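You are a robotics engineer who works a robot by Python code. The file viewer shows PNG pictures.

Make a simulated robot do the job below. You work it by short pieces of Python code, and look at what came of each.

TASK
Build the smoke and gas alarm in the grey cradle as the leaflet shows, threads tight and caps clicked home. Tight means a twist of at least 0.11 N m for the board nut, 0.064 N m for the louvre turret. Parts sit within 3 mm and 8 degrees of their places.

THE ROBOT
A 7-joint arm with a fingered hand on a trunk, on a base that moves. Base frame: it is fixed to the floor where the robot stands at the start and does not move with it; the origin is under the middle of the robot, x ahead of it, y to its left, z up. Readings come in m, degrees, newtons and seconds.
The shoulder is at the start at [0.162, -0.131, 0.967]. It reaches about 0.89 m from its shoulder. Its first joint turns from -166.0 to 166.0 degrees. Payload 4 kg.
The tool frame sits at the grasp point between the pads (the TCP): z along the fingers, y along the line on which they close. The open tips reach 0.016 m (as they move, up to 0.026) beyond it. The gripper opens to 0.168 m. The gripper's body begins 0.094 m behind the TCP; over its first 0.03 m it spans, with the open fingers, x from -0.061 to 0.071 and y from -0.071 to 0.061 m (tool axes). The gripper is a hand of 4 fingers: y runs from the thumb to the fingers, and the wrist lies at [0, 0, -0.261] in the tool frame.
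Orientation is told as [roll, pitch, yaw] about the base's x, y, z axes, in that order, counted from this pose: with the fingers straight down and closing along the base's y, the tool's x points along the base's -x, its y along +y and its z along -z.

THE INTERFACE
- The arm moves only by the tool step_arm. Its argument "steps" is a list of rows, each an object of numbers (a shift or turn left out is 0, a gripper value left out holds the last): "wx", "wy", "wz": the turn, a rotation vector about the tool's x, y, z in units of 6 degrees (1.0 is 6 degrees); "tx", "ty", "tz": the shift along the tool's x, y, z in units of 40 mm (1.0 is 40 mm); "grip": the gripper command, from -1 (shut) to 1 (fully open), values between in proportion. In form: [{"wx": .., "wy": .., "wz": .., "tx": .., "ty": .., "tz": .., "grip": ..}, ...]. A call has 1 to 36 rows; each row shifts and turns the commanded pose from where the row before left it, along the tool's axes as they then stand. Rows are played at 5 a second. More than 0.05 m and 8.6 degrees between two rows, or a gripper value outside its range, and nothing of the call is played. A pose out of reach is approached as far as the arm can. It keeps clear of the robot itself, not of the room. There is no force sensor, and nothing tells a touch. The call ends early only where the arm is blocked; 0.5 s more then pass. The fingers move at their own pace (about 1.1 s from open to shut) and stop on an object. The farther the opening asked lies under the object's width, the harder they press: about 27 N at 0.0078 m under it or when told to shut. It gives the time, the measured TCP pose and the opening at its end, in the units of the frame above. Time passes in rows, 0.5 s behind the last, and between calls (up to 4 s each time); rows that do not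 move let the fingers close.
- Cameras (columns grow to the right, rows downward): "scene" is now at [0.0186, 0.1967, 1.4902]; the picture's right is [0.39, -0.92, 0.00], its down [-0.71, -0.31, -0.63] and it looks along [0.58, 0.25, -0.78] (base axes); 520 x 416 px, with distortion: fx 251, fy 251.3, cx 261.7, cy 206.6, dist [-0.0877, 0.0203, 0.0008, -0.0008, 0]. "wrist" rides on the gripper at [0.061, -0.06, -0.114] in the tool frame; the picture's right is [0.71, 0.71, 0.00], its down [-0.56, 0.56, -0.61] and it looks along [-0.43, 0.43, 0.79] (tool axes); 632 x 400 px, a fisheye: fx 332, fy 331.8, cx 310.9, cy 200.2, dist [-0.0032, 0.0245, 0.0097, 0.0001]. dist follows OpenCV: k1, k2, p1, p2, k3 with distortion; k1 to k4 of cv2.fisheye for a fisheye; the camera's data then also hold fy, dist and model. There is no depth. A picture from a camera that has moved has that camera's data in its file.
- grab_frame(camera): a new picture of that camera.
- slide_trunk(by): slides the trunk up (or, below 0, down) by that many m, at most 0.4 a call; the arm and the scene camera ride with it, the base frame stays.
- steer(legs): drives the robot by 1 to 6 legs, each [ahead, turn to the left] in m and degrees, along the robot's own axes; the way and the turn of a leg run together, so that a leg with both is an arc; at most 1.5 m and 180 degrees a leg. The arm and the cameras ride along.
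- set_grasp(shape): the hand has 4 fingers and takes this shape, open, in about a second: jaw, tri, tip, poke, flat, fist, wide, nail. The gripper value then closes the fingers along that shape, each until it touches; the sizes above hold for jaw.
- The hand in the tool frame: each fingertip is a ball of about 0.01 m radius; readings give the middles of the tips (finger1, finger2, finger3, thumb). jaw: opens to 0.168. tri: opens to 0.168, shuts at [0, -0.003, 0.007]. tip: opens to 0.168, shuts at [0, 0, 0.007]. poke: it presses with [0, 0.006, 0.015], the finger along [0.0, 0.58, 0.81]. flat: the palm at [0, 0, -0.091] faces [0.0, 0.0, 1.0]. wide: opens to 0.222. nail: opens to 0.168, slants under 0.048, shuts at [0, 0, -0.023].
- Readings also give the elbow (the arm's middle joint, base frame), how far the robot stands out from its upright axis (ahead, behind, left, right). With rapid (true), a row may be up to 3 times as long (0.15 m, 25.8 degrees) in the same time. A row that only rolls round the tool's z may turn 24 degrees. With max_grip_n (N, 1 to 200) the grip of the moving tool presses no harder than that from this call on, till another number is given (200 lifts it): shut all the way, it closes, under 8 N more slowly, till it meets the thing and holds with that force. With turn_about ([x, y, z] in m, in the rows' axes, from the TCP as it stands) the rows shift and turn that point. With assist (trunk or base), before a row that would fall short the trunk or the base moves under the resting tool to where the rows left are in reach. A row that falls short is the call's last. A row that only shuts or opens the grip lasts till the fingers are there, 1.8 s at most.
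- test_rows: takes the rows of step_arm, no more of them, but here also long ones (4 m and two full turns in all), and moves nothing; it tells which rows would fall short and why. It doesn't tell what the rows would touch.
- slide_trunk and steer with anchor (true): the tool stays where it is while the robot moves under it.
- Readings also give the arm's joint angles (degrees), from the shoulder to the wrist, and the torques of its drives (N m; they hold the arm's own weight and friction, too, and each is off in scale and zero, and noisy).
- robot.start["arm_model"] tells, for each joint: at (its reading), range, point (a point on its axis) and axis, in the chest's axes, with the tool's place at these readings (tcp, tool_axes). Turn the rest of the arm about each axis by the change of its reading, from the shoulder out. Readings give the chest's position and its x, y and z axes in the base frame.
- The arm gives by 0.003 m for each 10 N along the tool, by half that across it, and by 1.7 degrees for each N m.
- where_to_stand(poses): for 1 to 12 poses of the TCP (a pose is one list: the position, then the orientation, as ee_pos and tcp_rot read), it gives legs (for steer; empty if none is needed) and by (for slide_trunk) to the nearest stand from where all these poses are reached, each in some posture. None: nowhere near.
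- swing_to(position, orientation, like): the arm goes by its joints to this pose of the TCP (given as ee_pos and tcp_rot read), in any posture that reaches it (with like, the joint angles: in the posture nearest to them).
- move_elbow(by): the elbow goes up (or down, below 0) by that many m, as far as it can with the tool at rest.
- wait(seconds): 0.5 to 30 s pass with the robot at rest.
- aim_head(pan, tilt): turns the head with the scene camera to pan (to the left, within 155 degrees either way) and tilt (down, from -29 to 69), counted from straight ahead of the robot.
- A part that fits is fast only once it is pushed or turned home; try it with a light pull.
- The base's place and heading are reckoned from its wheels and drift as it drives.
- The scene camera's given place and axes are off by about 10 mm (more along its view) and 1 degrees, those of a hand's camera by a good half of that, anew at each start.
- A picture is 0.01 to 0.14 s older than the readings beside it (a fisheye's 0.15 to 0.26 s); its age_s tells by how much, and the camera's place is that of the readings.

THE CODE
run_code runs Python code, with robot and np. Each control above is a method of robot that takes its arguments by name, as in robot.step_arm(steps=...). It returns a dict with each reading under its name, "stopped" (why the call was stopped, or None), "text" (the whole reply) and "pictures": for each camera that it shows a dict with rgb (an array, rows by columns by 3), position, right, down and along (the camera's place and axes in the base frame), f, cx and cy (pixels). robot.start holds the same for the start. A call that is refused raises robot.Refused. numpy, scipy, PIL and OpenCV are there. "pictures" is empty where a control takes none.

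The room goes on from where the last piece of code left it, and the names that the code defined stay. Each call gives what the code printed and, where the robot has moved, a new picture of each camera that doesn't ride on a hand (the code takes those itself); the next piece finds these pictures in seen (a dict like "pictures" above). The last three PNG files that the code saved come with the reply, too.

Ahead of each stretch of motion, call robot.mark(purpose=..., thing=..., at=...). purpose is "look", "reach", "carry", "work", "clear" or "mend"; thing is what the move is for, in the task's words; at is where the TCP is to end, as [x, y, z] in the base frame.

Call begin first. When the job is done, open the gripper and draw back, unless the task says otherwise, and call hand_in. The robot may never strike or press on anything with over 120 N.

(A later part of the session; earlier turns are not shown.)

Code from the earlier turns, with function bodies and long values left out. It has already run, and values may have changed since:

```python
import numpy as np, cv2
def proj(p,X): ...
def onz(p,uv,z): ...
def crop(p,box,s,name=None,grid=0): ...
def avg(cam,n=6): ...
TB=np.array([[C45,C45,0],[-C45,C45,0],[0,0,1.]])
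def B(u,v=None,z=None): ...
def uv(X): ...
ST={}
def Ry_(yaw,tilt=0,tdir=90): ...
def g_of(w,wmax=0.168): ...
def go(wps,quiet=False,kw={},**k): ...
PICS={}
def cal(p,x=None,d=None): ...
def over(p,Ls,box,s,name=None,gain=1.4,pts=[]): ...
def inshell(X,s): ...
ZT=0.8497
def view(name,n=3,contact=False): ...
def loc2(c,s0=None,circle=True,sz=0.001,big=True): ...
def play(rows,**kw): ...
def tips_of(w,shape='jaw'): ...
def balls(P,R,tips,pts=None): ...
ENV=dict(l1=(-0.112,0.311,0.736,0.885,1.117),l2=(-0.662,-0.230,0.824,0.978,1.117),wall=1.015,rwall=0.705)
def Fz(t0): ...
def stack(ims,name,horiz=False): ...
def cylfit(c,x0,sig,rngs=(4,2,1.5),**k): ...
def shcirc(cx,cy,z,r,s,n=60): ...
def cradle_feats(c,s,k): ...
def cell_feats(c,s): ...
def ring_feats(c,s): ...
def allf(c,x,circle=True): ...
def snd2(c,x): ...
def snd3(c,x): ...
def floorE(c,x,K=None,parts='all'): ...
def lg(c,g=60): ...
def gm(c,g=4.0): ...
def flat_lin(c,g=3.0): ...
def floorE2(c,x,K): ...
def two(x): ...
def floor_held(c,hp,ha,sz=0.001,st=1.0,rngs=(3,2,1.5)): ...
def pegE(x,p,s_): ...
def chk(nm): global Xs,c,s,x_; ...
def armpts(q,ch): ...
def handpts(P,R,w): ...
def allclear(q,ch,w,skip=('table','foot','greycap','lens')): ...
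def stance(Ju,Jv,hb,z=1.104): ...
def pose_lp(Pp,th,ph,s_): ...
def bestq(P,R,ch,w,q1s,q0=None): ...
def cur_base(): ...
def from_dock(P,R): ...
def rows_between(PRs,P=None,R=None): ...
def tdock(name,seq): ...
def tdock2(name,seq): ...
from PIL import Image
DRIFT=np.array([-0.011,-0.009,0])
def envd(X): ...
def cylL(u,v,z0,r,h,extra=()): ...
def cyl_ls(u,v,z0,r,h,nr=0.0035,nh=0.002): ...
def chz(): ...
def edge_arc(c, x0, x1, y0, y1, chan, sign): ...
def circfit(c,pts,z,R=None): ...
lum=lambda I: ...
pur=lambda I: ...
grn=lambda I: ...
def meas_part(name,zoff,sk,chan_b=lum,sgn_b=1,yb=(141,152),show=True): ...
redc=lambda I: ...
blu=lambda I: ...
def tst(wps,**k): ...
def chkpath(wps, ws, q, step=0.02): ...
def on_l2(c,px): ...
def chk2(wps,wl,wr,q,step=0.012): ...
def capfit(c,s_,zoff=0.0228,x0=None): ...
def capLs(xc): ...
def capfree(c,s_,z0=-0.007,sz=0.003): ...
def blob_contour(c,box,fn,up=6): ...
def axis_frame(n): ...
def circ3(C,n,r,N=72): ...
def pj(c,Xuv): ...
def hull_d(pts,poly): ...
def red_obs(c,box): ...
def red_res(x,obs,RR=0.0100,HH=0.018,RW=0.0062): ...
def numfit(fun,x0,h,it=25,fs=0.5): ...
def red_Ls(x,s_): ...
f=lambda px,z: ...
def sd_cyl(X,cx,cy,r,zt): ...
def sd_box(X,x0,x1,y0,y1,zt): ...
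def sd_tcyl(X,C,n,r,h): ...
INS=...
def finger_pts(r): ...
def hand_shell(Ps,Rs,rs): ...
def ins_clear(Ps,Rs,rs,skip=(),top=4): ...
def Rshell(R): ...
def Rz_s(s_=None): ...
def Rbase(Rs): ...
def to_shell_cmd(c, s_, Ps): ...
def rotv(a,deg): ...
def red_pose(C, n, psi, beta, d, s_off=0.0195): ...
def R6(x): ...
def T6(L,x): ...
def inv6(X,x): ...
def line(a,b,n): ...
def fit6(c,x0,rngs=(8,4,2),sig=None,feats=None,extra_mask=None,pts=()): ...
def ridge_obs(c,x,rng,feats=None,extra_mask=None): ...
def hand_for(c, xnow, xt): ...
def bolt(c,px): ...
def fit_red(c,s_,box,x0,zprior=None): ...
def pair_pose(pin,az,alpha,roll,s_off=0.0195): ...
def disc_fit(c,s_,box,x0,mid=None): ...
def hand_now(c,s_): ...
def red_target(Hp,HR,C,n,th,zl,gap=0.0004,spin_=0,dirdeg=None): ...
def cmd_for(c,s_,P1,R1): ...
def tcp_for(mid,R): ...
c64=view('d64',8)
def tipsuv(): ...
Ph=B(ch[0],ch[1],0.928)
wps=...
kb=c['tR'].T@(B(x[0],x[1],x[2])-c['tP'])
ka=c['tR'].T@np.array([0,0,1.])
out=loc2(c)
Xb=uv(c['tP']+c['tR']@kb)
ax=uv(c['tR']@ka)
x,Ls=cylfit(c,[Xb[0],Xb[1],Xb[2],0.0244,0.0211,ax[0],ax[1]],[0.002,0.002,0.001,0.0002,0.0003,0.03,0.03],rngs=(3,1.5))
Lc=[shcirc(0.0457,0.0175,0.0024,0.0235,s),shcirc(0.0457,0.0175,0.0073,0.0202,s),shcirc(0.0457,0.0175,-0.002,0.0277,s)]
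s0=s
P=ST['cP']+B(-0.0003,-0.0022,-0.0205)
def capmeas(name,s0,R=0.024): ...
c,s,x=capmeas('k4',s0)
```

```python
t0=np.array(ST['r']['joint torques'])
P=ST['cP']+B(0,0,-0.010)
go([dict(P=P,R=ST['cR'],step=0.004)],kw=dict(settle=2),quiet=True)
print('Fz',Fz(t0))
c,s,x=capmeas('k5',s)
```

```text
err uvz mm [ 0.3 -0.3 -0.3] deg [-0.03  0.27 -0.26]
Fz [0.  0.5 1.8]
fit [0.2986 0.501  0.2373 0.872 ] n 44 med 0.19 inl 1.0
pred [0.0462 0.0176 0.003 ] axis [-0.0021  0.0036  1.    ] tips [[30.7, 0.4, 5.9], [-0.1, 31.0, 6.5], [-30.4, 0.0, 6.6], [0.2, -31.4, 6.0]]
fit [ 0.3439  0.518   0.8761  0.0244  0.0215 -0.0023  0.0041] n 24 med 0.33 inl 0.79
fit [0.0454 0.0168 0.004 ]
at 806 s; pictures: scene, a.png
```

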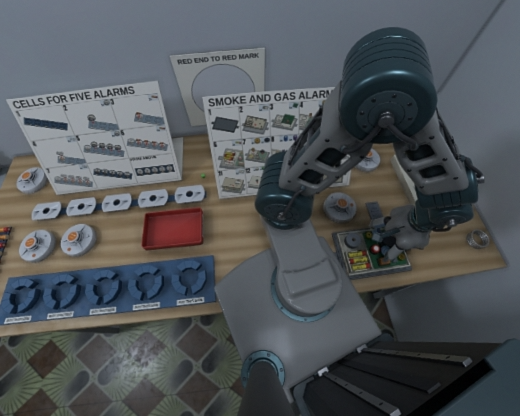

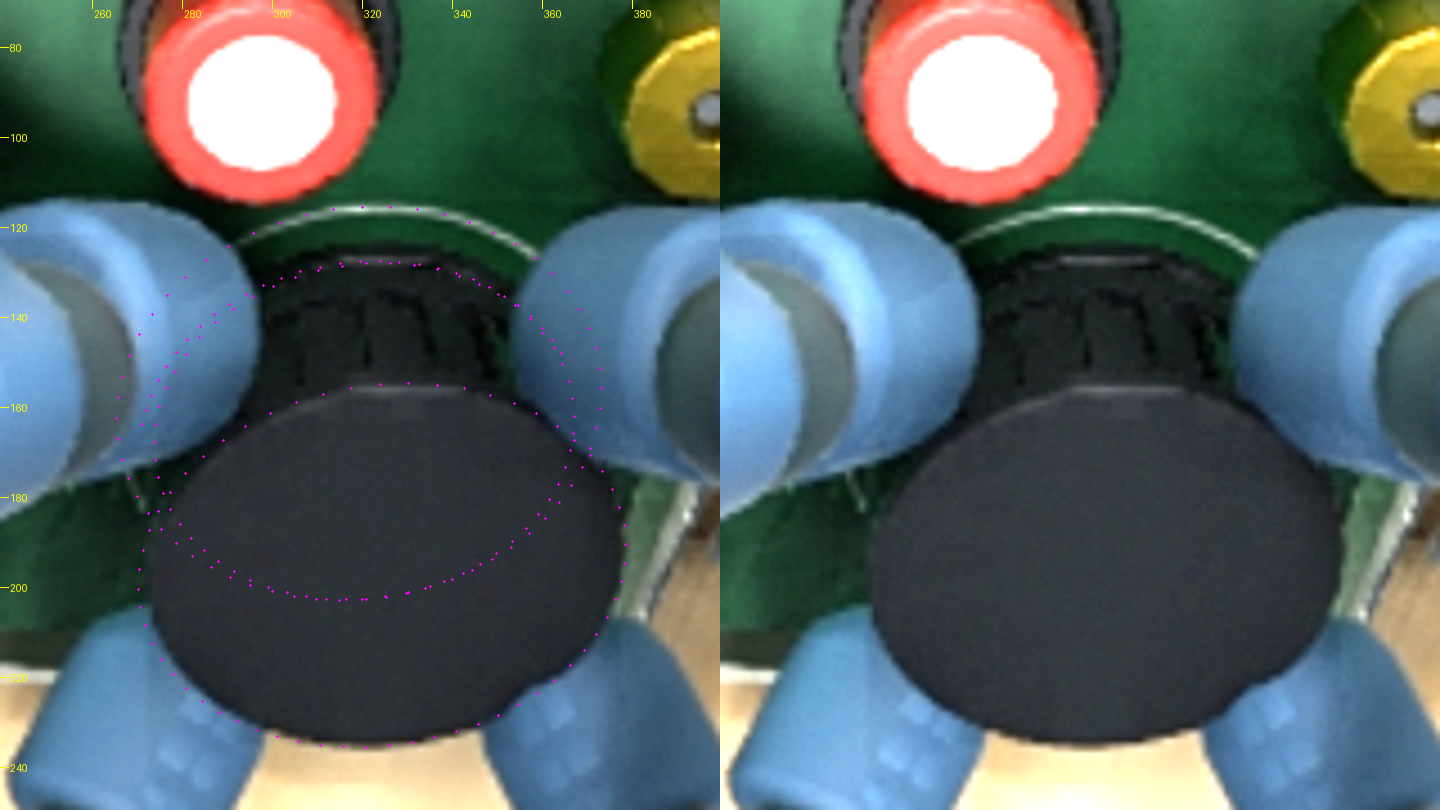

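```python
print(INS.keys())
Ps,Rs=hand_now(c,s); print(Ps)
for r_ in (0.031,0.035,0.037,0.039):
    print(r_, ins_clear(Ps,Rs,[r_]*4,top=5))
```

```text
dict_keys(['purple', 'blue', 'floor', 'brown', 'relay', 'nut1', 'nut2', 'grey', 'wallR', 'wallL', 'cells', 'ring', 'board', 'rim', 'red'])
[0.045  0.016  0.0256]
0.031 [(2.5, 'floor', 'f3.0'), (4.2, 'purple', 'f0.0'), (5.8, 'board', 'f3.0'), (6.2, 'red', 'f3.1'), (6.4, 'blue', 'f1.0')]
0.035 [(3.4, 'nut1', 'f0.0'), (4.8, 'brown', 'f3.1'), (5.3, 'board', 'f3.0'), (5.6, 'red', 'f3.1'), (5.7, 'floor', 'f3.0')]
0.037 [(2.1, 'nut1', 'f0.0'), (3.3, 'brown', 'f3.1'), (5.1, 'board', 'f3.0'), (5.5, 'red', 'f3.1'), (6.1, 'ring', 'f3.0')]
0.039 [(0.9, 'nut1', 'f0.0'), (2.0, 'brown', 'f3.1'), (4.8, 'board', 'f3.0'), (5.4, 'red', 'f3.0'), (5.7, 'ring', 'f3.0')]
at 806 s; pictures: none, as the robot has not moved
```

```python
P=ST['cP']+B(0,0,-0.006)
robot.mark(purpose='work',thing='black chamber cap',at=[float(v) for v in P])
ST['g']=-1
go([dict(P=P,R=ST['cR'],g=-1,step=0.002)],kw=dict(settle=2,max_grip_n=16),quiet=True)
print('Fz',Fz(t0))
c,s,x=capmeas('k6',s)
```

```text
err uvz mm [-0.4  1.2  2.1] deg [-0.25  0.3  -0.07]
Fz [-1.9  1.5 14.2]
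fit [0.2992 0.5013 0.2655 0.8699] n 43 med 0.15 inl 1.0
pred [0.046  0.0177 0.0005] axis [-0.0022  0.0045  1.    ] tips [[29.1, -0.4, 6.2], [-0.1, 31.0, 6.5], [-29.0, 0.1, 6.5], [-0.3, -29.7, 6.1]]
fit [ 0.3459  0.5195  0.8712  0.0245  0.0212 -0.0018  0.0036] n 17 med 0.13 inl 1.0
fit [0.0468 0.0179 0.0013]
at 807 s; pictures: scene, a.png
```

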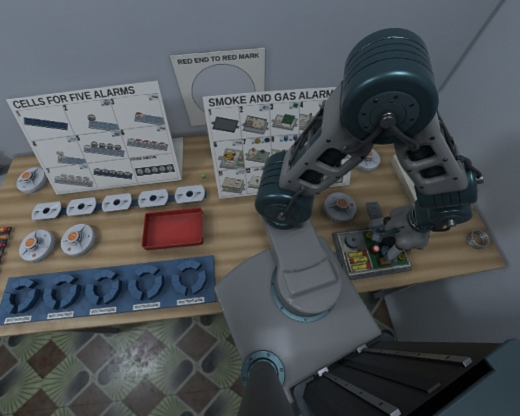

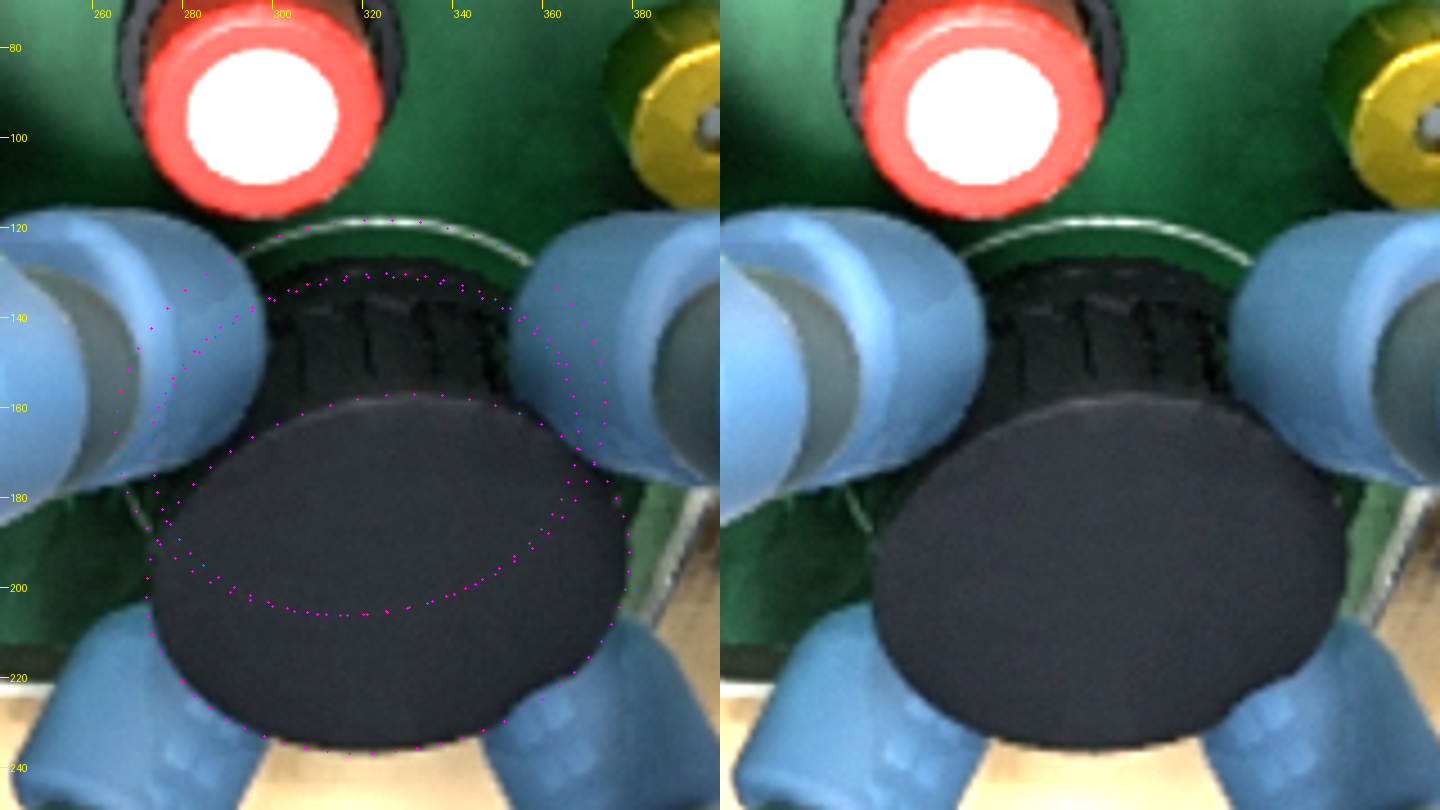

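```python
P=ST['cP']+B(0,0,-0.006)
go([dict(P=P,R=ST['cR'],g=-1,step=0.003)],kw=dict(settle=1),quiet=True)
print('Fz',Fz(t0))
c,s,x=capmeas('k7',s)
```

```text
err uvz mm [0.  0.4 7.5] deg [-0.25  0.3  -0.07]
Fz [-5.3  3.5 29.8]
fit [0.2986 0.5008 0.1657 0.8708] n 43 med 0.17 inl 1.0
pred [ 0.0462  0.0176 -0.0004] axis [0.0002 0.007  1.    ] tips [[29.1, -0.4, 6.2], [-0.1, 31.0, 6.5], [-29.0, 0.1, 6.5], [-0.5, -28.8, 5.9]]
fit [0.3437 0.5191 0.8707 0.0243 0.0212 0.0004 0.007 ] n 10 med 0.21 inl 0.9
fit [ 0.0451  0.0182 -0.0001]
at 808 s; pictures: scene, a.png
```

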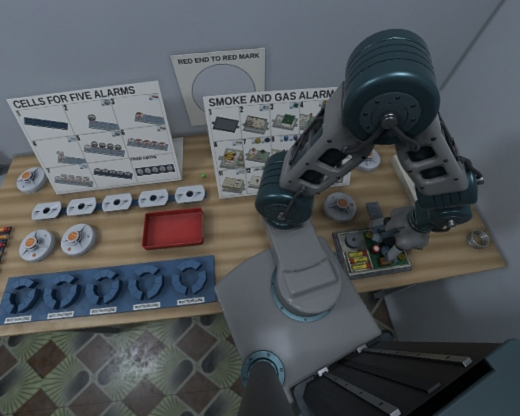

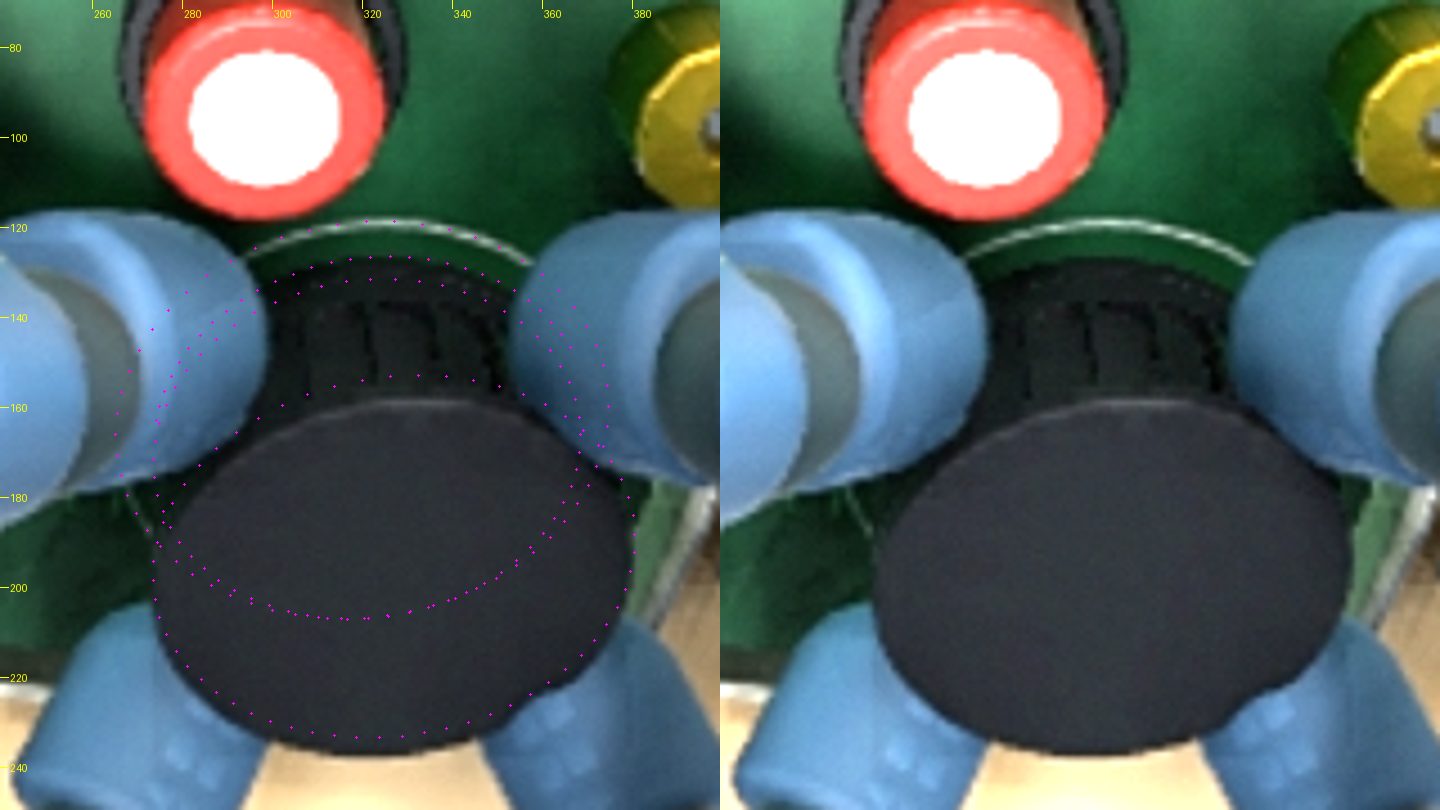

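```python
ck7=c
P=ST['cP']+B(0,0,0.012)
robot.mark(purpose='work',thing='black chamber cap',at=[float(v) for v in P])
go([dict(P=P,R=ST['cR'],g=-1,step=0.005)],kw=dict(settle=2),quiet=True)
print('Fz',Fz(t0), uv(ST['P']), uv(ck7['tP']))
c=view('k8'); s8=loc2(c,s); print(np.round(c['tips']*1000,1).tolist())
stack([crop(np.clip(q['rgb']*2,0,255),(170,0,470,250),2.6) for q in (ck7,c)],'a.png',horiz=True)
```

```text
err uvz mm [-0.7  1.4 -3.6] deg [-0.19  0.38 -0.17]
Fz [ 0.1 -0.6 -0.3] [0.3431 0.5182 0.8939] [0.3437 0.517  0.893 ]
fit [0.2977 0.5012 0.3073 0.8706] n 45 med 0.17 inl 1.0
[[29.1, -0.4, 6.2], [-0.1, 31.0, 6.5], [-29.0, 0.1, 6.5], [-0.2, -30.0, 5.9]]
at 809 s; pictures: scene, a.png
```

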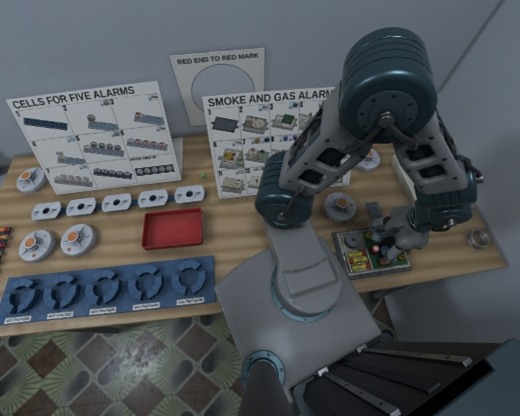

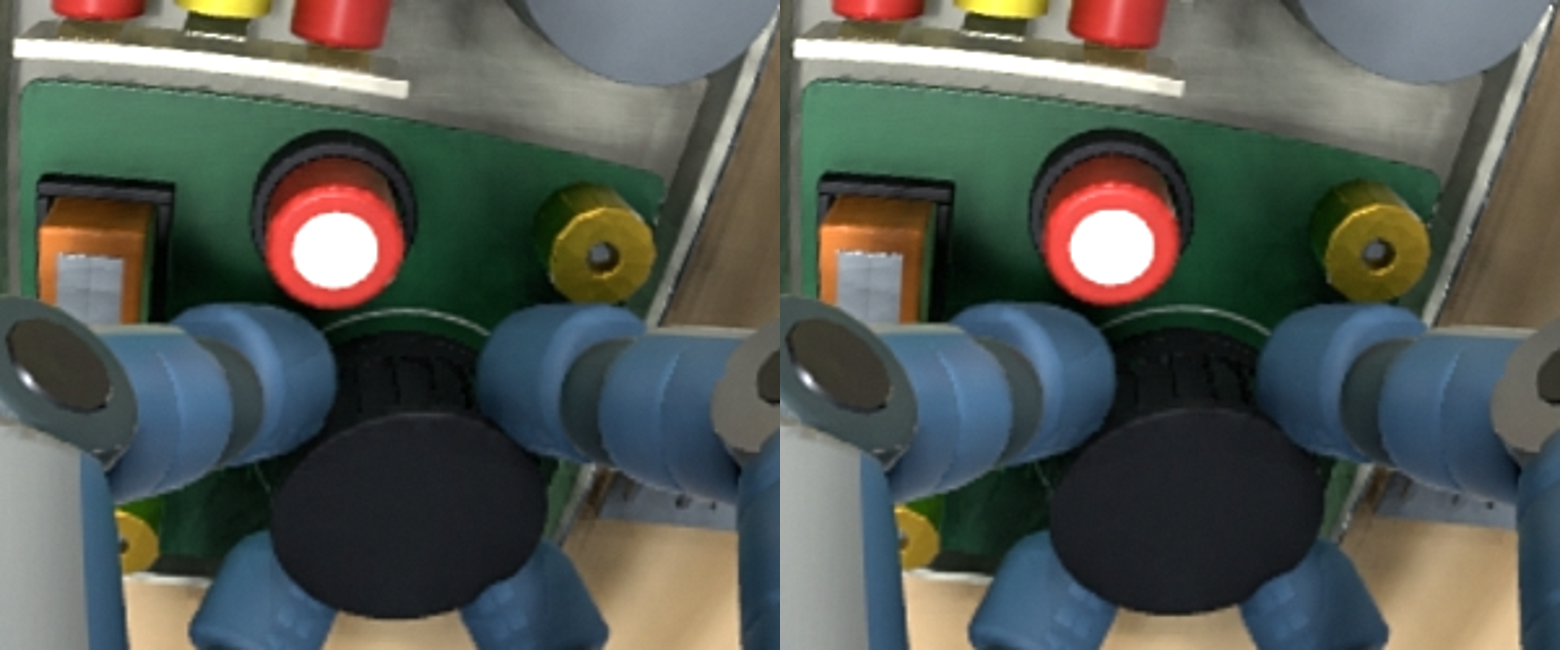

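```python
ck8=c
P=ST['cP']+B(0,0,0.003)
go([dict(P=P,R=ST['cR'],g=-1,step=0.003)],kw=dict(settle=2),quiet=True)
print('Fz',Fz(t0), uv(ST['P']), uv(ck7['tP']))
c=view('k9'); s9=loc2(c,s); print(np.round(c['tips']*1000,1).tolist())
stack([crop(np.clip(q['rgb']*2,0,255),(170,0,470,250),2.6) for q in (ck8,c)],'a.png',horiz=True)
```

```text
err uvz mm [-1.1  0.9 -2.3] deg [ 0.19 -0.12 -0.26]
Fz [-0.4 -0.5 -1.2] [0.3427 0.5177 0.8982] [0.3437 0.517  0.893 ]
fit [ 0.3006  0.5009 -0.2944  0.872 ] n 21 med 0.16 inl 0.81
[[29.1, -0.4, 6.2], [-0.1, 31.0, 6.5], [-29.0, 0.1, 6.5], [-0.2, -30.0, 5.9]]
at 810 s; pictures: scene, a.png
```

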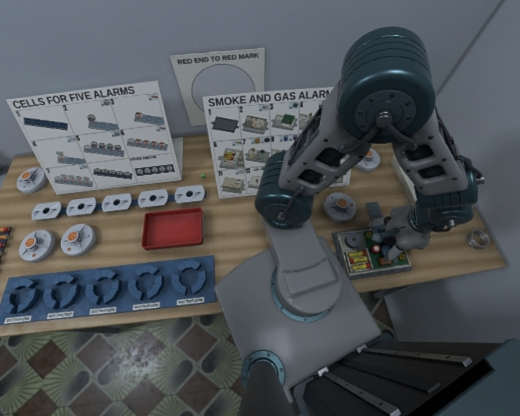

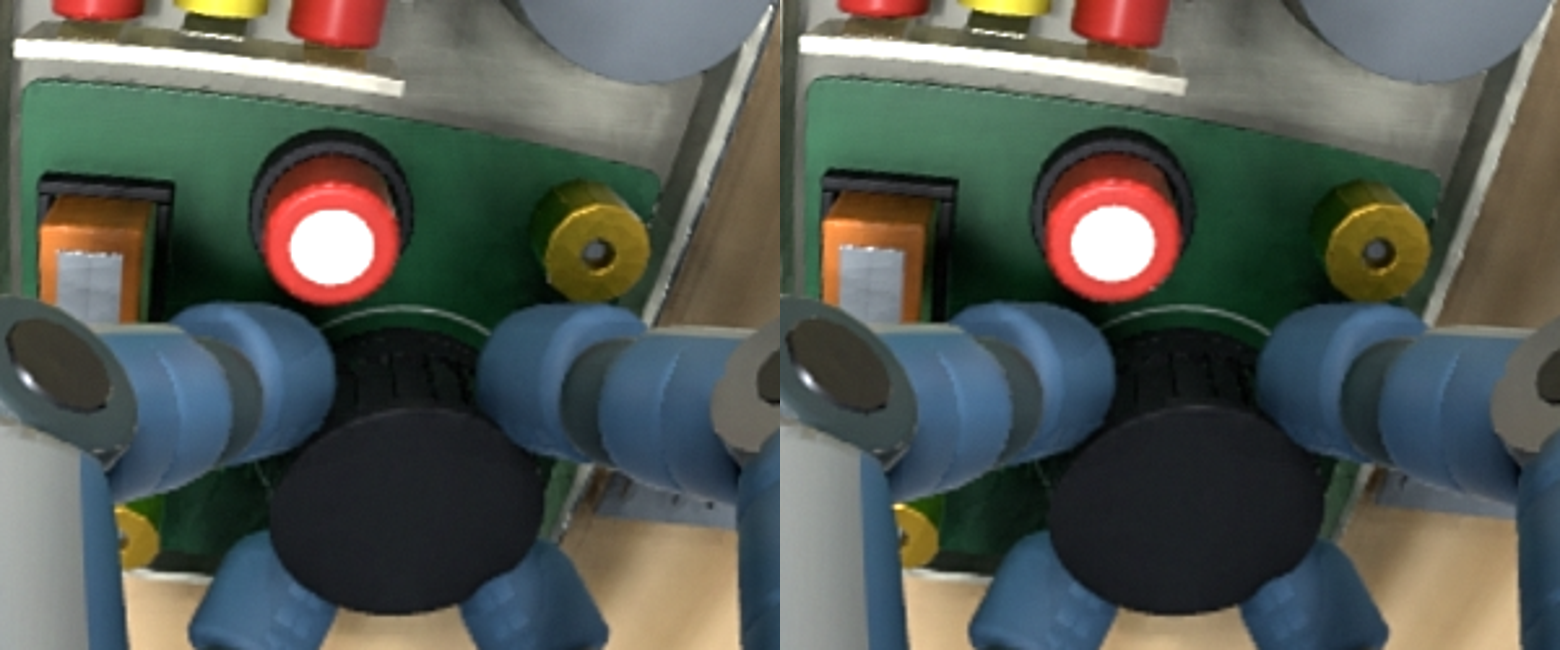

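```python
P=ST['cP']+B(0.0003,0,-0.0085)
go([dict(P=P,R=ST['cR'],g=-1,step=0.004)],kw=dict(settle=2),quiet=True)
print('Fz',Fz(t0), uv(ST['P']), uv(ck7['tP']))
c=view('k10'); s=loc2(c,s); print(np.round(c['tips']*1000,1).tolist())
Ps,Rs=hand_now(c,s); print(Ps)
for r_ in (0.030,0.035,0.037):
    print(r_, ins_clear(Ps,Rs,[r_]*4,top=5))
```

```text
err uvz mm [-0.7  1.7  3.2] deg [ 0.03 -0.01 -0.16]
Fz [-1.4  0.6 11.4] [0.3434 0.5185 0.8952] [0.3437 0.517  0.893 ]
fit [0.2987 0.5016 0.1165 0.8706] n 41 med 0.16 inl 1.0
[[29.1, -0.4, 6.2], [-0.1, 31.0, 6.5], [-29.0, 0.1, 6.5], [-0.2, -30.0, 5.9]]
[0.0449 0.0161 0.0229]
0.03 [(0.3, 'floor', 'f3.0'), (3.1, 'purple', 'f0.0'), (3.2, 'board', 'f3.0'), (4.6, 'blue', 'f1.0'), (5.8, 'nut1', 'f0.0')]
0.035 [(1.7, 'nut1', 'f0.0'), (2.6, 'board', 'f3.0'), (3.6, 'brown', 'f3.1'), (4.0, 'floor', 'f3.0'), (5.0, 'red', 'f3.1')]
0.037 [(0.2, 'nut1', 'f0.0'), (2.0, 'brown', 'f3.1'), (2.3, 'board', 'f3.0'), (4.6, 'ring', 'f3.0'), (5.0, 'red', 'f3.1')]
at 812 s; pictures: scene
```

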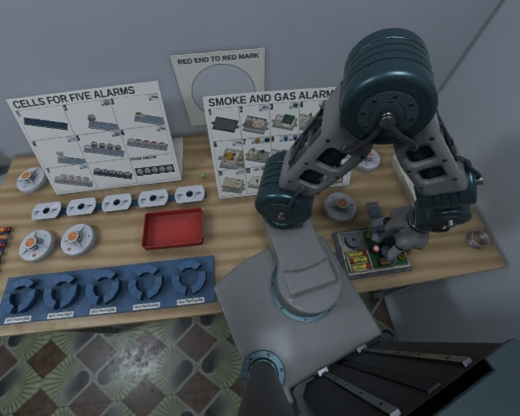

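```python
P=ST['cP']+B(0,0,0.005)
robot.mark(purpose='clear',thing='black chamber cap',at=[float(v) for v in P])
go([dict(P=P,R=ST['cR'],g=-1,step=0.005)],kw=dict(max_grip_n=2),quiet=True)
r=play([dict(grip=g_of(w)) for w in (0.044,0.048,0.052,0.0545,0.0545)])
ST['g']=g_of(0.0545)
c=view('k11'); s=loc2(c,s); print(np.round(c['tips']*1000,1).tolist())
Ps,Rs=hand_now(c,s); print(Ps)
crop(np.clip(c['rgb']*2,0,255),(170,0,470,290),3,'a.png')
```

```text
err uvz mm [-0.6  0.4 -2.4] deg [ 0.17  0.02 -0.16]
t 814.4 q7 -71.1 P [0.3444 0.5172 0.8946] err [ 0.3  0.4 -2.4] tq [0.27, -0.14, -10.08, -4.05, -0.19, -0.05, -0.02] tips [[36, 0, 7], [0, 36, 7], [-37, 0, 7], [0, -37, 7]]
fit [0.2992 0.501  0.3228 0.8731] n 49 med 0.2 inl 1.0
[[36.0, 0.3, 7.3], [0.2, 36.0, 7.3], [-36.8, 0.2, 7.0], [-0.1, -36.6, 7.3]]
[0.045  0.016  0.0232]
at 814 s; pictures: scene, a.png
```

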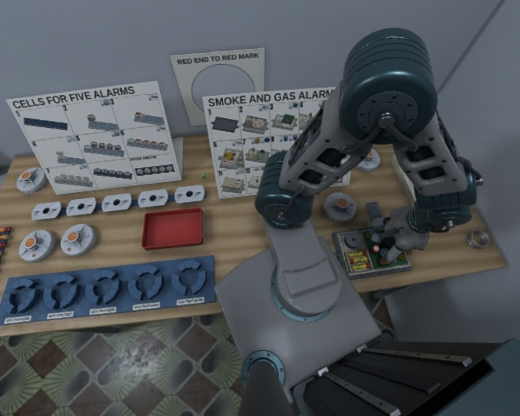

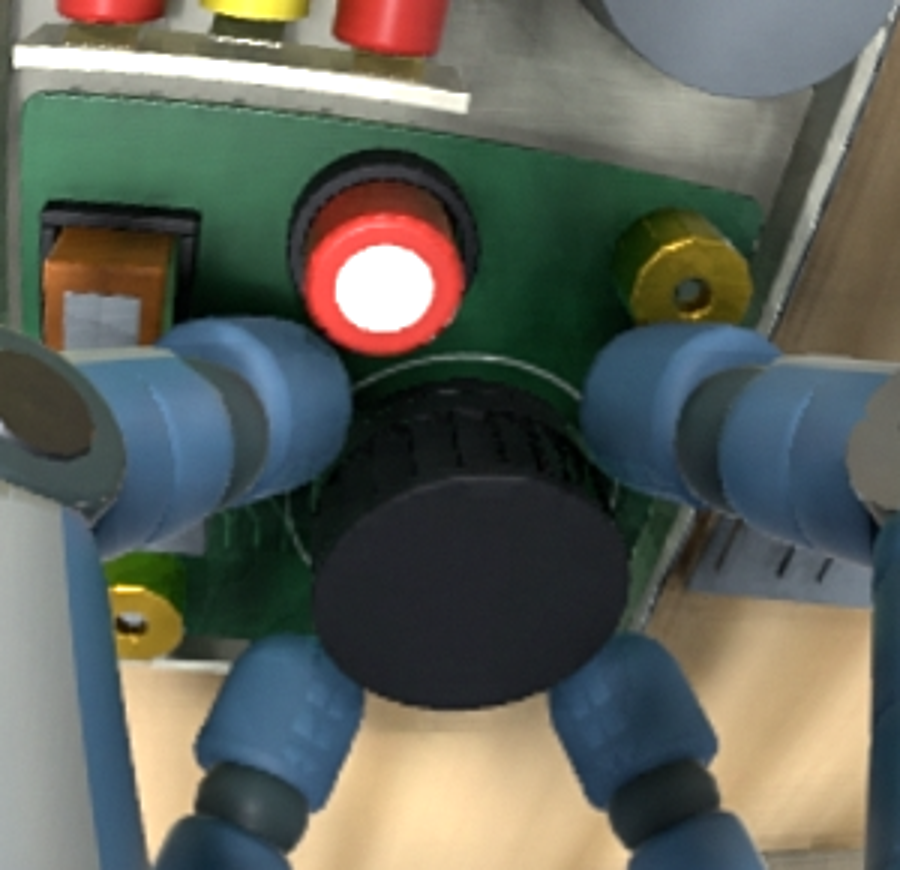

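```python
X=B(0.64,0.475,ZT+0.01)
cands=[]
for k,p in PICS.items():
    try:
        q=cal(p) if 'tP' not in p else p
    except Exception as e: q=p
    if q.get('model')!='fisheye': continue
    d=X-np.array(q['position']); 
    if d@np.array(q['along'])<0.03: continue
    px=proj(q,X)
    if 15<px[0]<617 and 15<px[1]<385:
        m=p.get('mask')
        ok=True if m is None else m[int(px[1]),int(px[0])]>0
        if ok: cands.append((round(float(np.linalg.norm(d)),3),k,np.round(px)))
print(sorted(cands,key=lambda t:t[0])[:25])
sc=avg('scene',8)
crop(sc,(455,215,505,265),14,'a.png')
```

```text
[(0.203, 'board4', array([151., 250.])), (0.206, 'board2', array([154., 246.])), (0.217, 'board5', array([162., 225.])), (0.227, 'board3', array([168., 213.])), (0.227, 'nail1', array([168., 213.])), (0.241, 's2', array([367., 317.])), (0.247, 's3', array([364., 302.])), (0.266, 'board1', array([227., 273.])), (0.307, 'd8', array([288., 305.])), (0.307, 'd9', array([288., 302.])), (0.372, 'f9', array([611., 262.])), (0.373, 'f6', array([607., 257.])), (0.373, 'f8', array([608., 258.])), (0.374, 'f7', array([607., 260.])), (0.377, 'f5', array([606., 252.])), (0.387, 'board8', array([134., 343.])), (0.39, 'f10', array([602., 212.])), (0.398, 'board10', array([101., 333.])), (0.407, 'press2', array([100., 345.])), (0.417, 'press1', array([108., 325.])), (0.42, 'd21', array([276., 357.])), (0.422, 'shell9', array([ 94., 348.])), (0.423, 'shell8', array([ 95., 347.])), (0.423, 'nut1K', array([610., 275.])), (0.427, 'nut1u0', array([587., 301.]))]
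at 814 s; pictures: a.png
```

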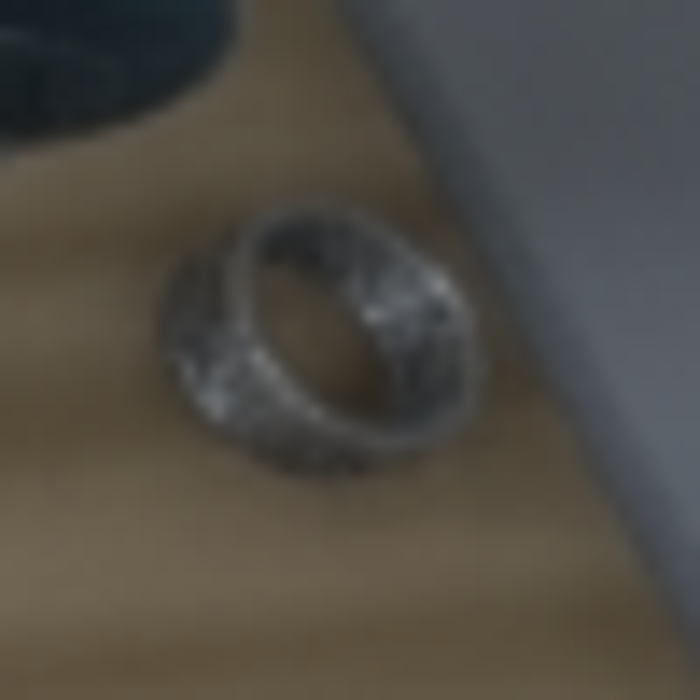

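```python
ims=[]
for k in ['board4','board3','s2','s3','board1','d8']:
    p=PICS[k]; q=cal(p); px=proj(q,X); print(k,px, uv(q['position']))
    b=(int(px[0])-60,int(px[1])-55,int(px[0])+60,int(px[1])+55)
    ims.append(crop(np.clip(q['rgb']*1.5,0,255),b,4,grid=20))
stack([stack(ims[:3],'t1.png',horiz=True) or Image.open('t1.png'),stack(ims[3:],'t2.png',horiz=True) or Image.open('t2.png')],'a.png')
```

```text
board4 [151.4385 249.7794] [0.4842 0.4313 0.9831]
board3 [168.1358 213.0154] [0.4829 0.4307 1.0175]
s2 [366.7739 317.2641] [0.579  0.6717 0.9847]
s3 [364.2312 301.5283] [0.58   0.6715 0.9974]
board1 [227.169  273.3651] [0.4497 0.3856 1.0233]
d8 [288.1703 304.7455] [0.3509 0.4939 0.9606]
at 814 s; pictures: t1.png, t2.png, a.png
```

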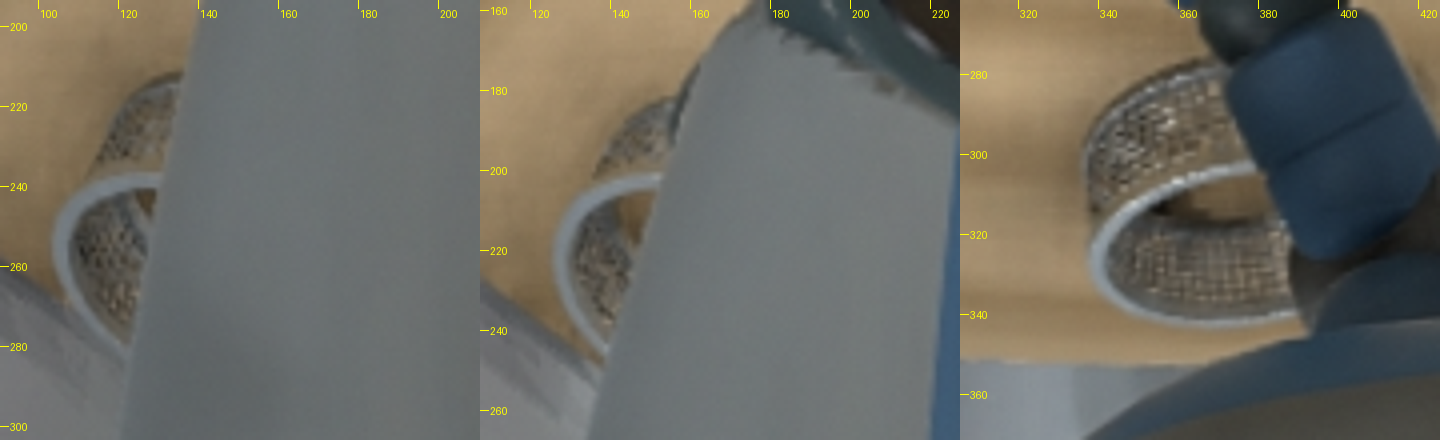

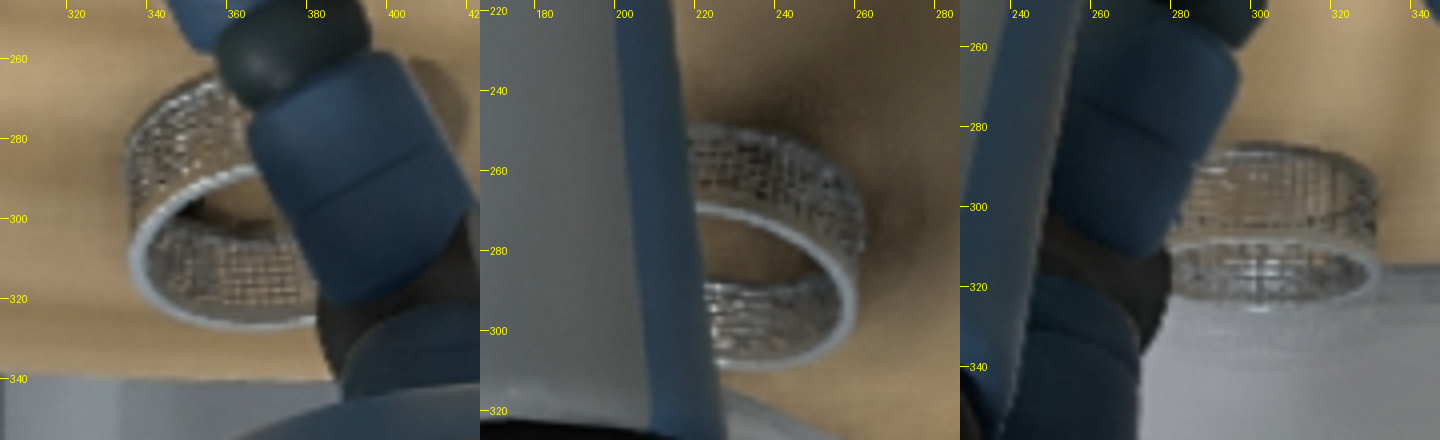

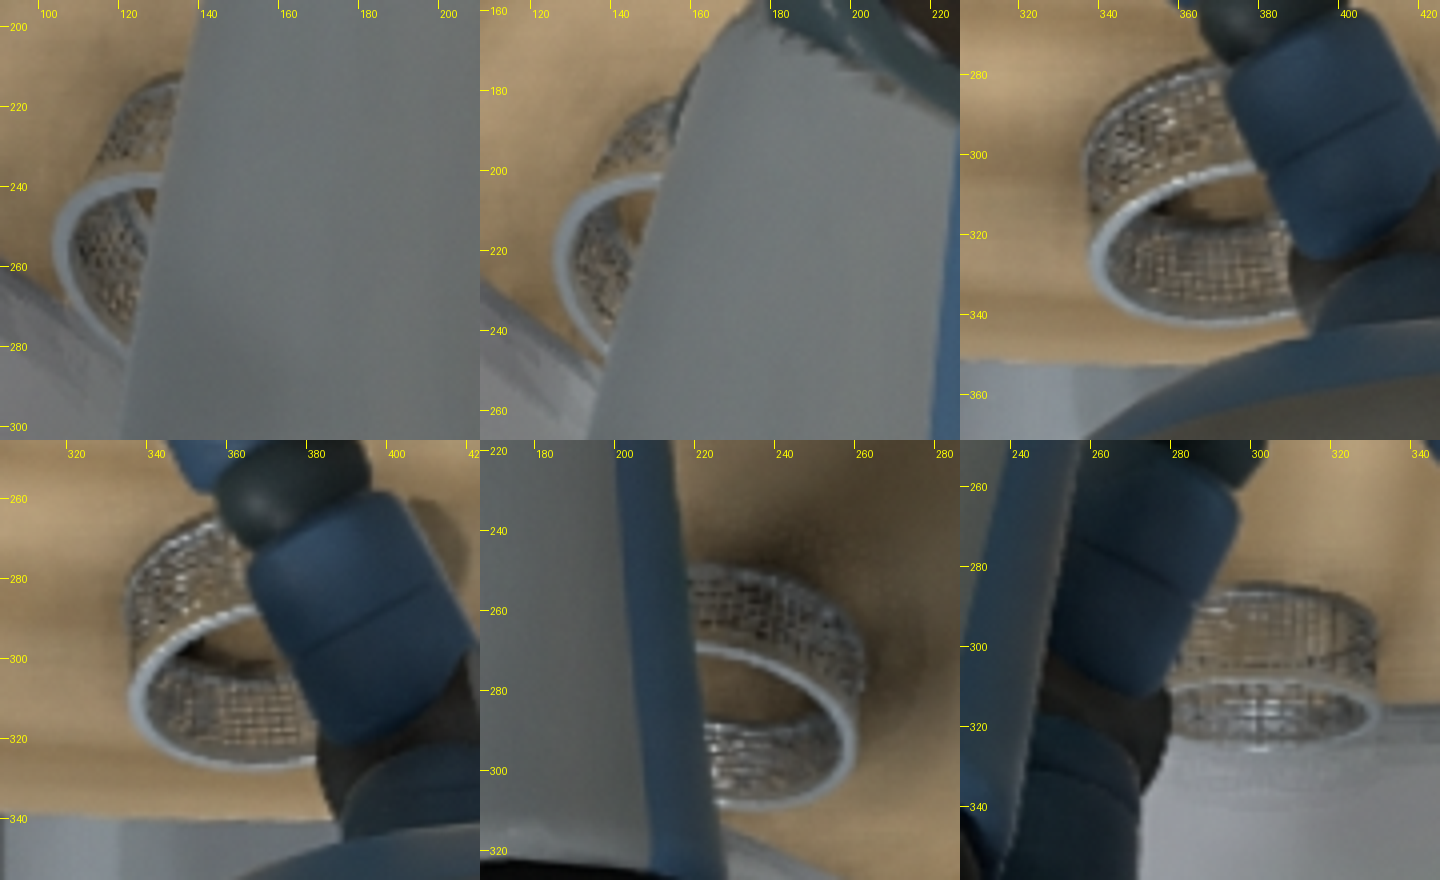

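```python
from scipy.optimize import least_squares
def ringest(q,topo,bot,x0=(0.64,0.475,0.027,0.022)):
    def res(x):
        a=uv(onz(q,np.array(topo,float),ZT+x[3])); b=uv(onz(q,np.array(bot,float),ZT))
        return np.r_[np.hypot(a[:,0]-x[0],a[:,1]-x[1])-x[2],np.hypot(b[:,0]-x[0],b[:,1]-x[1])-x[2]]*1000
    r=least_squares(res,x0); return np.round(r.x,4),np.round(abs(r.fun).max(),2)
print(ringest(cal(PICS['d8']),[(303,307),(302,324.3),(332.3,316),(285,309),(320,309),(320,322.5),(285,322.5)],[(301,284),(318,286),(327,290)]))
print(ringest(cal(PICS['s3']),[(335,311),(340,299),(352,290),(365,286),(345,323),(360,327.5),(380,328)],[(340,274),(350,266),(357,263.5)]))
print(ringest(cal(PICS['board1']),[(222,267.3),(240,272),(256,283),(261,295),(250,307),(232,309.5)],[(220,248),(240,251),(255,259)]))
print(PICS['d8']['r']['robot x, y, heading'],ST['r']['robot x, y, heading'])
```

```text
(array([0.641 , 0.4879, 0.0262, 0.0209]), np.float64(0.84))
(array([0.6467, 0.4825, 0.0294, 0.0203]), np.float64(0.75))
(array([0.6476, 0.4805, 0.028 , 0.0198]), np.float64(0.29))
[0.3262, 0.1909, 62.7] [0.3262, 0.1909, 62.7]
at 814 s; pictures: none, as the robot has not moved
```

```python
q=cal(PICS['d8']); print(uv(onz(q,np.array([(335,314.5),(343,314.3)]),ZT)))
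q=cal(PICS['s3']); print(uv(onz(q,np.array([(310,339),(380,340.5)]),ZT)))
q=c64; print(uv(onz(q,np.array([(230,227),(350,221),(455,213)]),ZT)))
print(ENV, DRIFT)
def ringpose(yaw,tilt,tdir,zm):
    R=Ry_(yaw,tilt,tdir); Rs=TB.T@R
    mid=np.array([0.0457,0.0175,zm]); Ps=mid-Rs@np.array([0,0,0.007]); return Ps,Rs
print(hand_now(c,s)[1], TB.T@c['tR'])
for tilt,rel in ((0,0),(6,0),(6,90),(6,180),(6,270)):
  best=[]
  for yaw in range(225,420,5):
    Ps,Rs=ringpose(yaw,tilt,yaw-270+rel,0.0155)
    a=ins_clear(Ps,Rs,[0.0405]*4,skip=('floor','purple','blue'),top=2)
    best.append((a[0][0],yaw,a[0][1:],a[1]))
  best.sort(key=lambda t:-t[0]); print(tilt,rel,best[:4])
```

```text
[[0.7023 0.5222 0.8497]
 [0.7023 0.531  0.8497]]
[[0.6083 0.3956 0.8497]
 [0.6752 0.3951 0.8497]]
[[0.7016 0.8468 0.8497]
 [0.7025 0.9285 0.8497]
 [0.7021 1.0091 0.8497]]
{'l1': (-0.111, 0.311, 0.736, 0.885, 1.117), 'l2': (-0.662, -0.2337, 0.824, 0.978, 1.117), 'wall': 1.0205, 'rwall': 0.711} [-0.011 -0.009  0.   ]
[[-0.8246  0.5601  0.0794]
 [ 0.5656  0.819   0.097 ]
 [-0.0106  0.1249 -0.9921]] [[-0.8278  0.5555  0.0788]
 [ 0.5609  0.8221  0.0975]
 [-0.0106  0.1249 -0.9921]]
0 0 [(0.2, 275, ('nut1', 'f0.0'), (1.0, 'red', 'f3.0')), (0.2, 365, ('nut1', 'f1.0'), (1.0, 'red', 'f0.0')), (-1.7, 280, ('nut1', 'f0.0'), (3.3, 'brown', 'f3.0')), (-1.7, 370, ('nut1', 'f1.0'), (3.3, 'brown', 'f0.0'))]
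6 0 [(0.9, 365, ('red', 'f0.0'), (1.4, 'ring', 'f0.0')), (0.6, 370, ('nut1', 'f1.0'), (1.1, 'brown', 'f0.1')), (-0.5, 375, ('brown', 'f0.1'), (-0.3, 'nut1', 'f1.0')), (-1.1, 275, ('nut1', 'f0.0'), (0.4, 'red', 'f3.1'))]
6 90 [(1.4, 365, ('red', 'f0.0'), (2.3, 'nut1', 'f1.0')), (0.9, 275, ('red', 'f3.0'), (1.4, 'ring', 'f3.0')), (0.7, 370, ('nut1', 'f1.0'), (2.9, 'rim', 'f2.0')), (0.6, 280, ('nut1', 'f0.0'), (1.1, 'brown', 'f3.1'))]
6 180 [(1.4, 275, ('red', 'f3.0'), (2.3, 'nut1', 'f0.0')), (0.7, 280, ('nut1', 'f0.0'), (2.9, 'rim', 'f1.0')), (0.0, 300, ('relay', 'f3.0'), (0.3, 'nut1', 'f0.0')), (-0.3, 285, ('nut1', 'f0.0'), (2.2, 'rim', 'f1.0'))]
6 270 [(-1.1, 365, ('nut1', 'f1.0'), (0.4, 'red', 'f0.1')), (-1.2, 275, ('nut1', 'f0.0'), (1.2, 'red', 'f3.0')), (-1.6, 225, ('relay', 'f2.0'), (-0.6, 'red', 'f3.0')), (-1.6, 310, ('relay', 'f3.0'), (0.9, 'nut1', 'f0.0'))]
at 814 s; pictures: none, as the robot has not moved
```

```python
def wallclr(yaw,tilt,tdir,mid,w):
    R=Ry_(yaw,tilt,tdir); P=B(mid)-R@np.array([0,0,0.007])
    X,r,nm=balls(P,R,tips_of(w)); d=0.7022-X[:,0]-r; i=d.argmin(); return round(d[i]*1000,1),nm[i]
print('cap case',wallclr(270,7,40,(0.6394,0.9035,0.888),0.064))
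for tilt in (0,5,7,9):
    print(tilt,[wallclr(180,tilt,0,(0.644,0.485,0.866),w) for w in (0.053,0.062,0.068)])
for tilt in (7,9):
  for yaw in (270,274,278,282):
    Ps,Rs=ringpose(yaw,tilt,yaw-270+90,0.0145)
    print(tilt,yaw,[ins_clear(Ps,Rs,[r_]*4,skip=('floor','purple','blue'),top=3) for r_ in (0.0355,0.0385)])
```

```text
cap case (np.float64(5.1), 'finger3')
0 [(np.float64(-2.6), 'finger1'), (np.float64(-4.2), 'finger1'), (np.float64(-5.3), 'finger1')]
5 [(np.float64(2.2), 'finger1'), (np.float64(0.6), 'finger1'), (np.float64(-0.3), 'finger2')]
7 [(np.float64(4.2), 'finger1'), (np.float64(2.7), 'finger1'), (np.float64(1.8), 'finger1')]
9 [(np.float64(6.2), 'finger1'), (np.float64(4.8), 'finger1'), (np.float64(3.9), 'finger2')]
7 270 [[(-2.0, 'red', 'f3.1'), (-0.4, 'ring', 'f3.0'), (2.3, 'board', 'f2.0')], [(-2.7, 'red', 'f3.1'), (-1.5, 'ring', 'f3.0'), (2.1, 'board', 'f2.0')]]
7 274 [[(0.7, 'red', 'f3.1'), (1.3, 'ring', 'f3.0'), (2.3, 'board', 'f2.0')], [(0.2, 'red', 'f3.1'), (0.3, 'ring', 'f3.0'), (2.1, 'board', 'f2.0')]]
7 278 [[(2.3, 'board', 'f3.0'), (3.2, 'ring', 'f3.0'), (3.3, 'nut1', 'f0.0')], [(1.7, 'nut1', 'f0.0'), (2.1, 'board', 'f2.0'), (2.4, 'ring', 'f3.0')]]
7 282 [[(2.3, 'board', 'f3.0'), (2.4, 'nut1', 'f0.0'), (3.3, 'brown', 'f3.1')], [(0.6, 'nut1', 'f0.0'), (1.0, 'brown', 'f3.1'), (2.1, 'board', 'f2.0')]]
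9 270 [[(-2.1, 'red', 'f3.1'), (-1.0, 'ring', 'f3.0'), (1.5, 'board', 'f2.0')], [(-2.8, 'red', 'f3.1'), (-2.2, 'ring', 'f3.0'), (1.1, 'board', 'f2.0')]]
9 274 [[(0.6, 'red', 'f3.1'), (0.7, 'ring', 'f3.0'), (1.5, 'board', 'f2.0')], [(-0.3, 'ring', 'f3.0'), (0.2, 'red', 'f3.1'), (1.1, 'board', 'f2.0')]]
9 278 [[(1.5, 'board', 'f2.0'), (2.7, 'ring', 'f3.0'), (3.3, 'red', 'f3.1')], [(1.1, 'board', 'f2.0'), (1.9, 'ring', 'f3.0'), (2.0, 'brown', 'f3.2')]]
9 282 [[(1.5, 'board', 'f2.0'), (2.4, 'brown', 'f3.2'), (3.0, 'nut1', 'f0.0')], [(0.5, 'brown', 'f3.1'), (1.1, 'board', 'f3.0'), (1.4, 'nut1', 'f0.0')]]
at 814 s; pictures: none, as the robot has not moved
```

```python
Rr=Ry_(180,7,0)
Ph=B(0.634,0.485,ZT+0.0165+0.032)-Rr@np.array([0,0,0.007])
wps=[dict(P=ST['cP']+B(0,0,0.04),R=ST['cR'],g=ST['g'],step=0.02),dict(P=B(0.40,0.51,0.965),R=Ry_(255,6,30),g=g_of(0.066)),dict(P=B(0.575,0.487,0.945),R=Rr,g=g_of(0.066)),dict(P=Ph,R=Rr,g=g_of(0.066),step=0.025)]
tst(wps)
robot.mark(purpose='reach',thing='mesh ring',at=[float(v) for v in Ph])
go(wps,kw=dict(settle=2,max_grip_n=200))
c=view('m1'); print(np.round(c['tips']*1000,1).tolist())
crop(np.clip(c['rgb']*1.4,0,255),(0,0,632,400),2.2,'a.png',grid=20)
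```

```text
t 819.3 uvz [0.6337 0.4859 0.9037] rot [4.9, 4.9, -179.5] w 0.0641 jaw stop None
  q [44.1, 74.4, 41.4, 80.3, -1.9, 51.4, 35.8] tq [0.28, -0.2, -16.79, -5.5, -0.07, -0.21, 0.01] chestz 1.1083 base [0.0957 0.3656] 62.7
  err uvz mm [ 0.6  0.9 -1.4] deg [0.01 0.07 0.29]
[[41.5, 0.3, 7.0], [0.0, 43.1, 7.0], [-42.3, -0.1, 7.2], [0.0, -41.4, 7.1]]
at 819 s; pictures: scene, a.png
```

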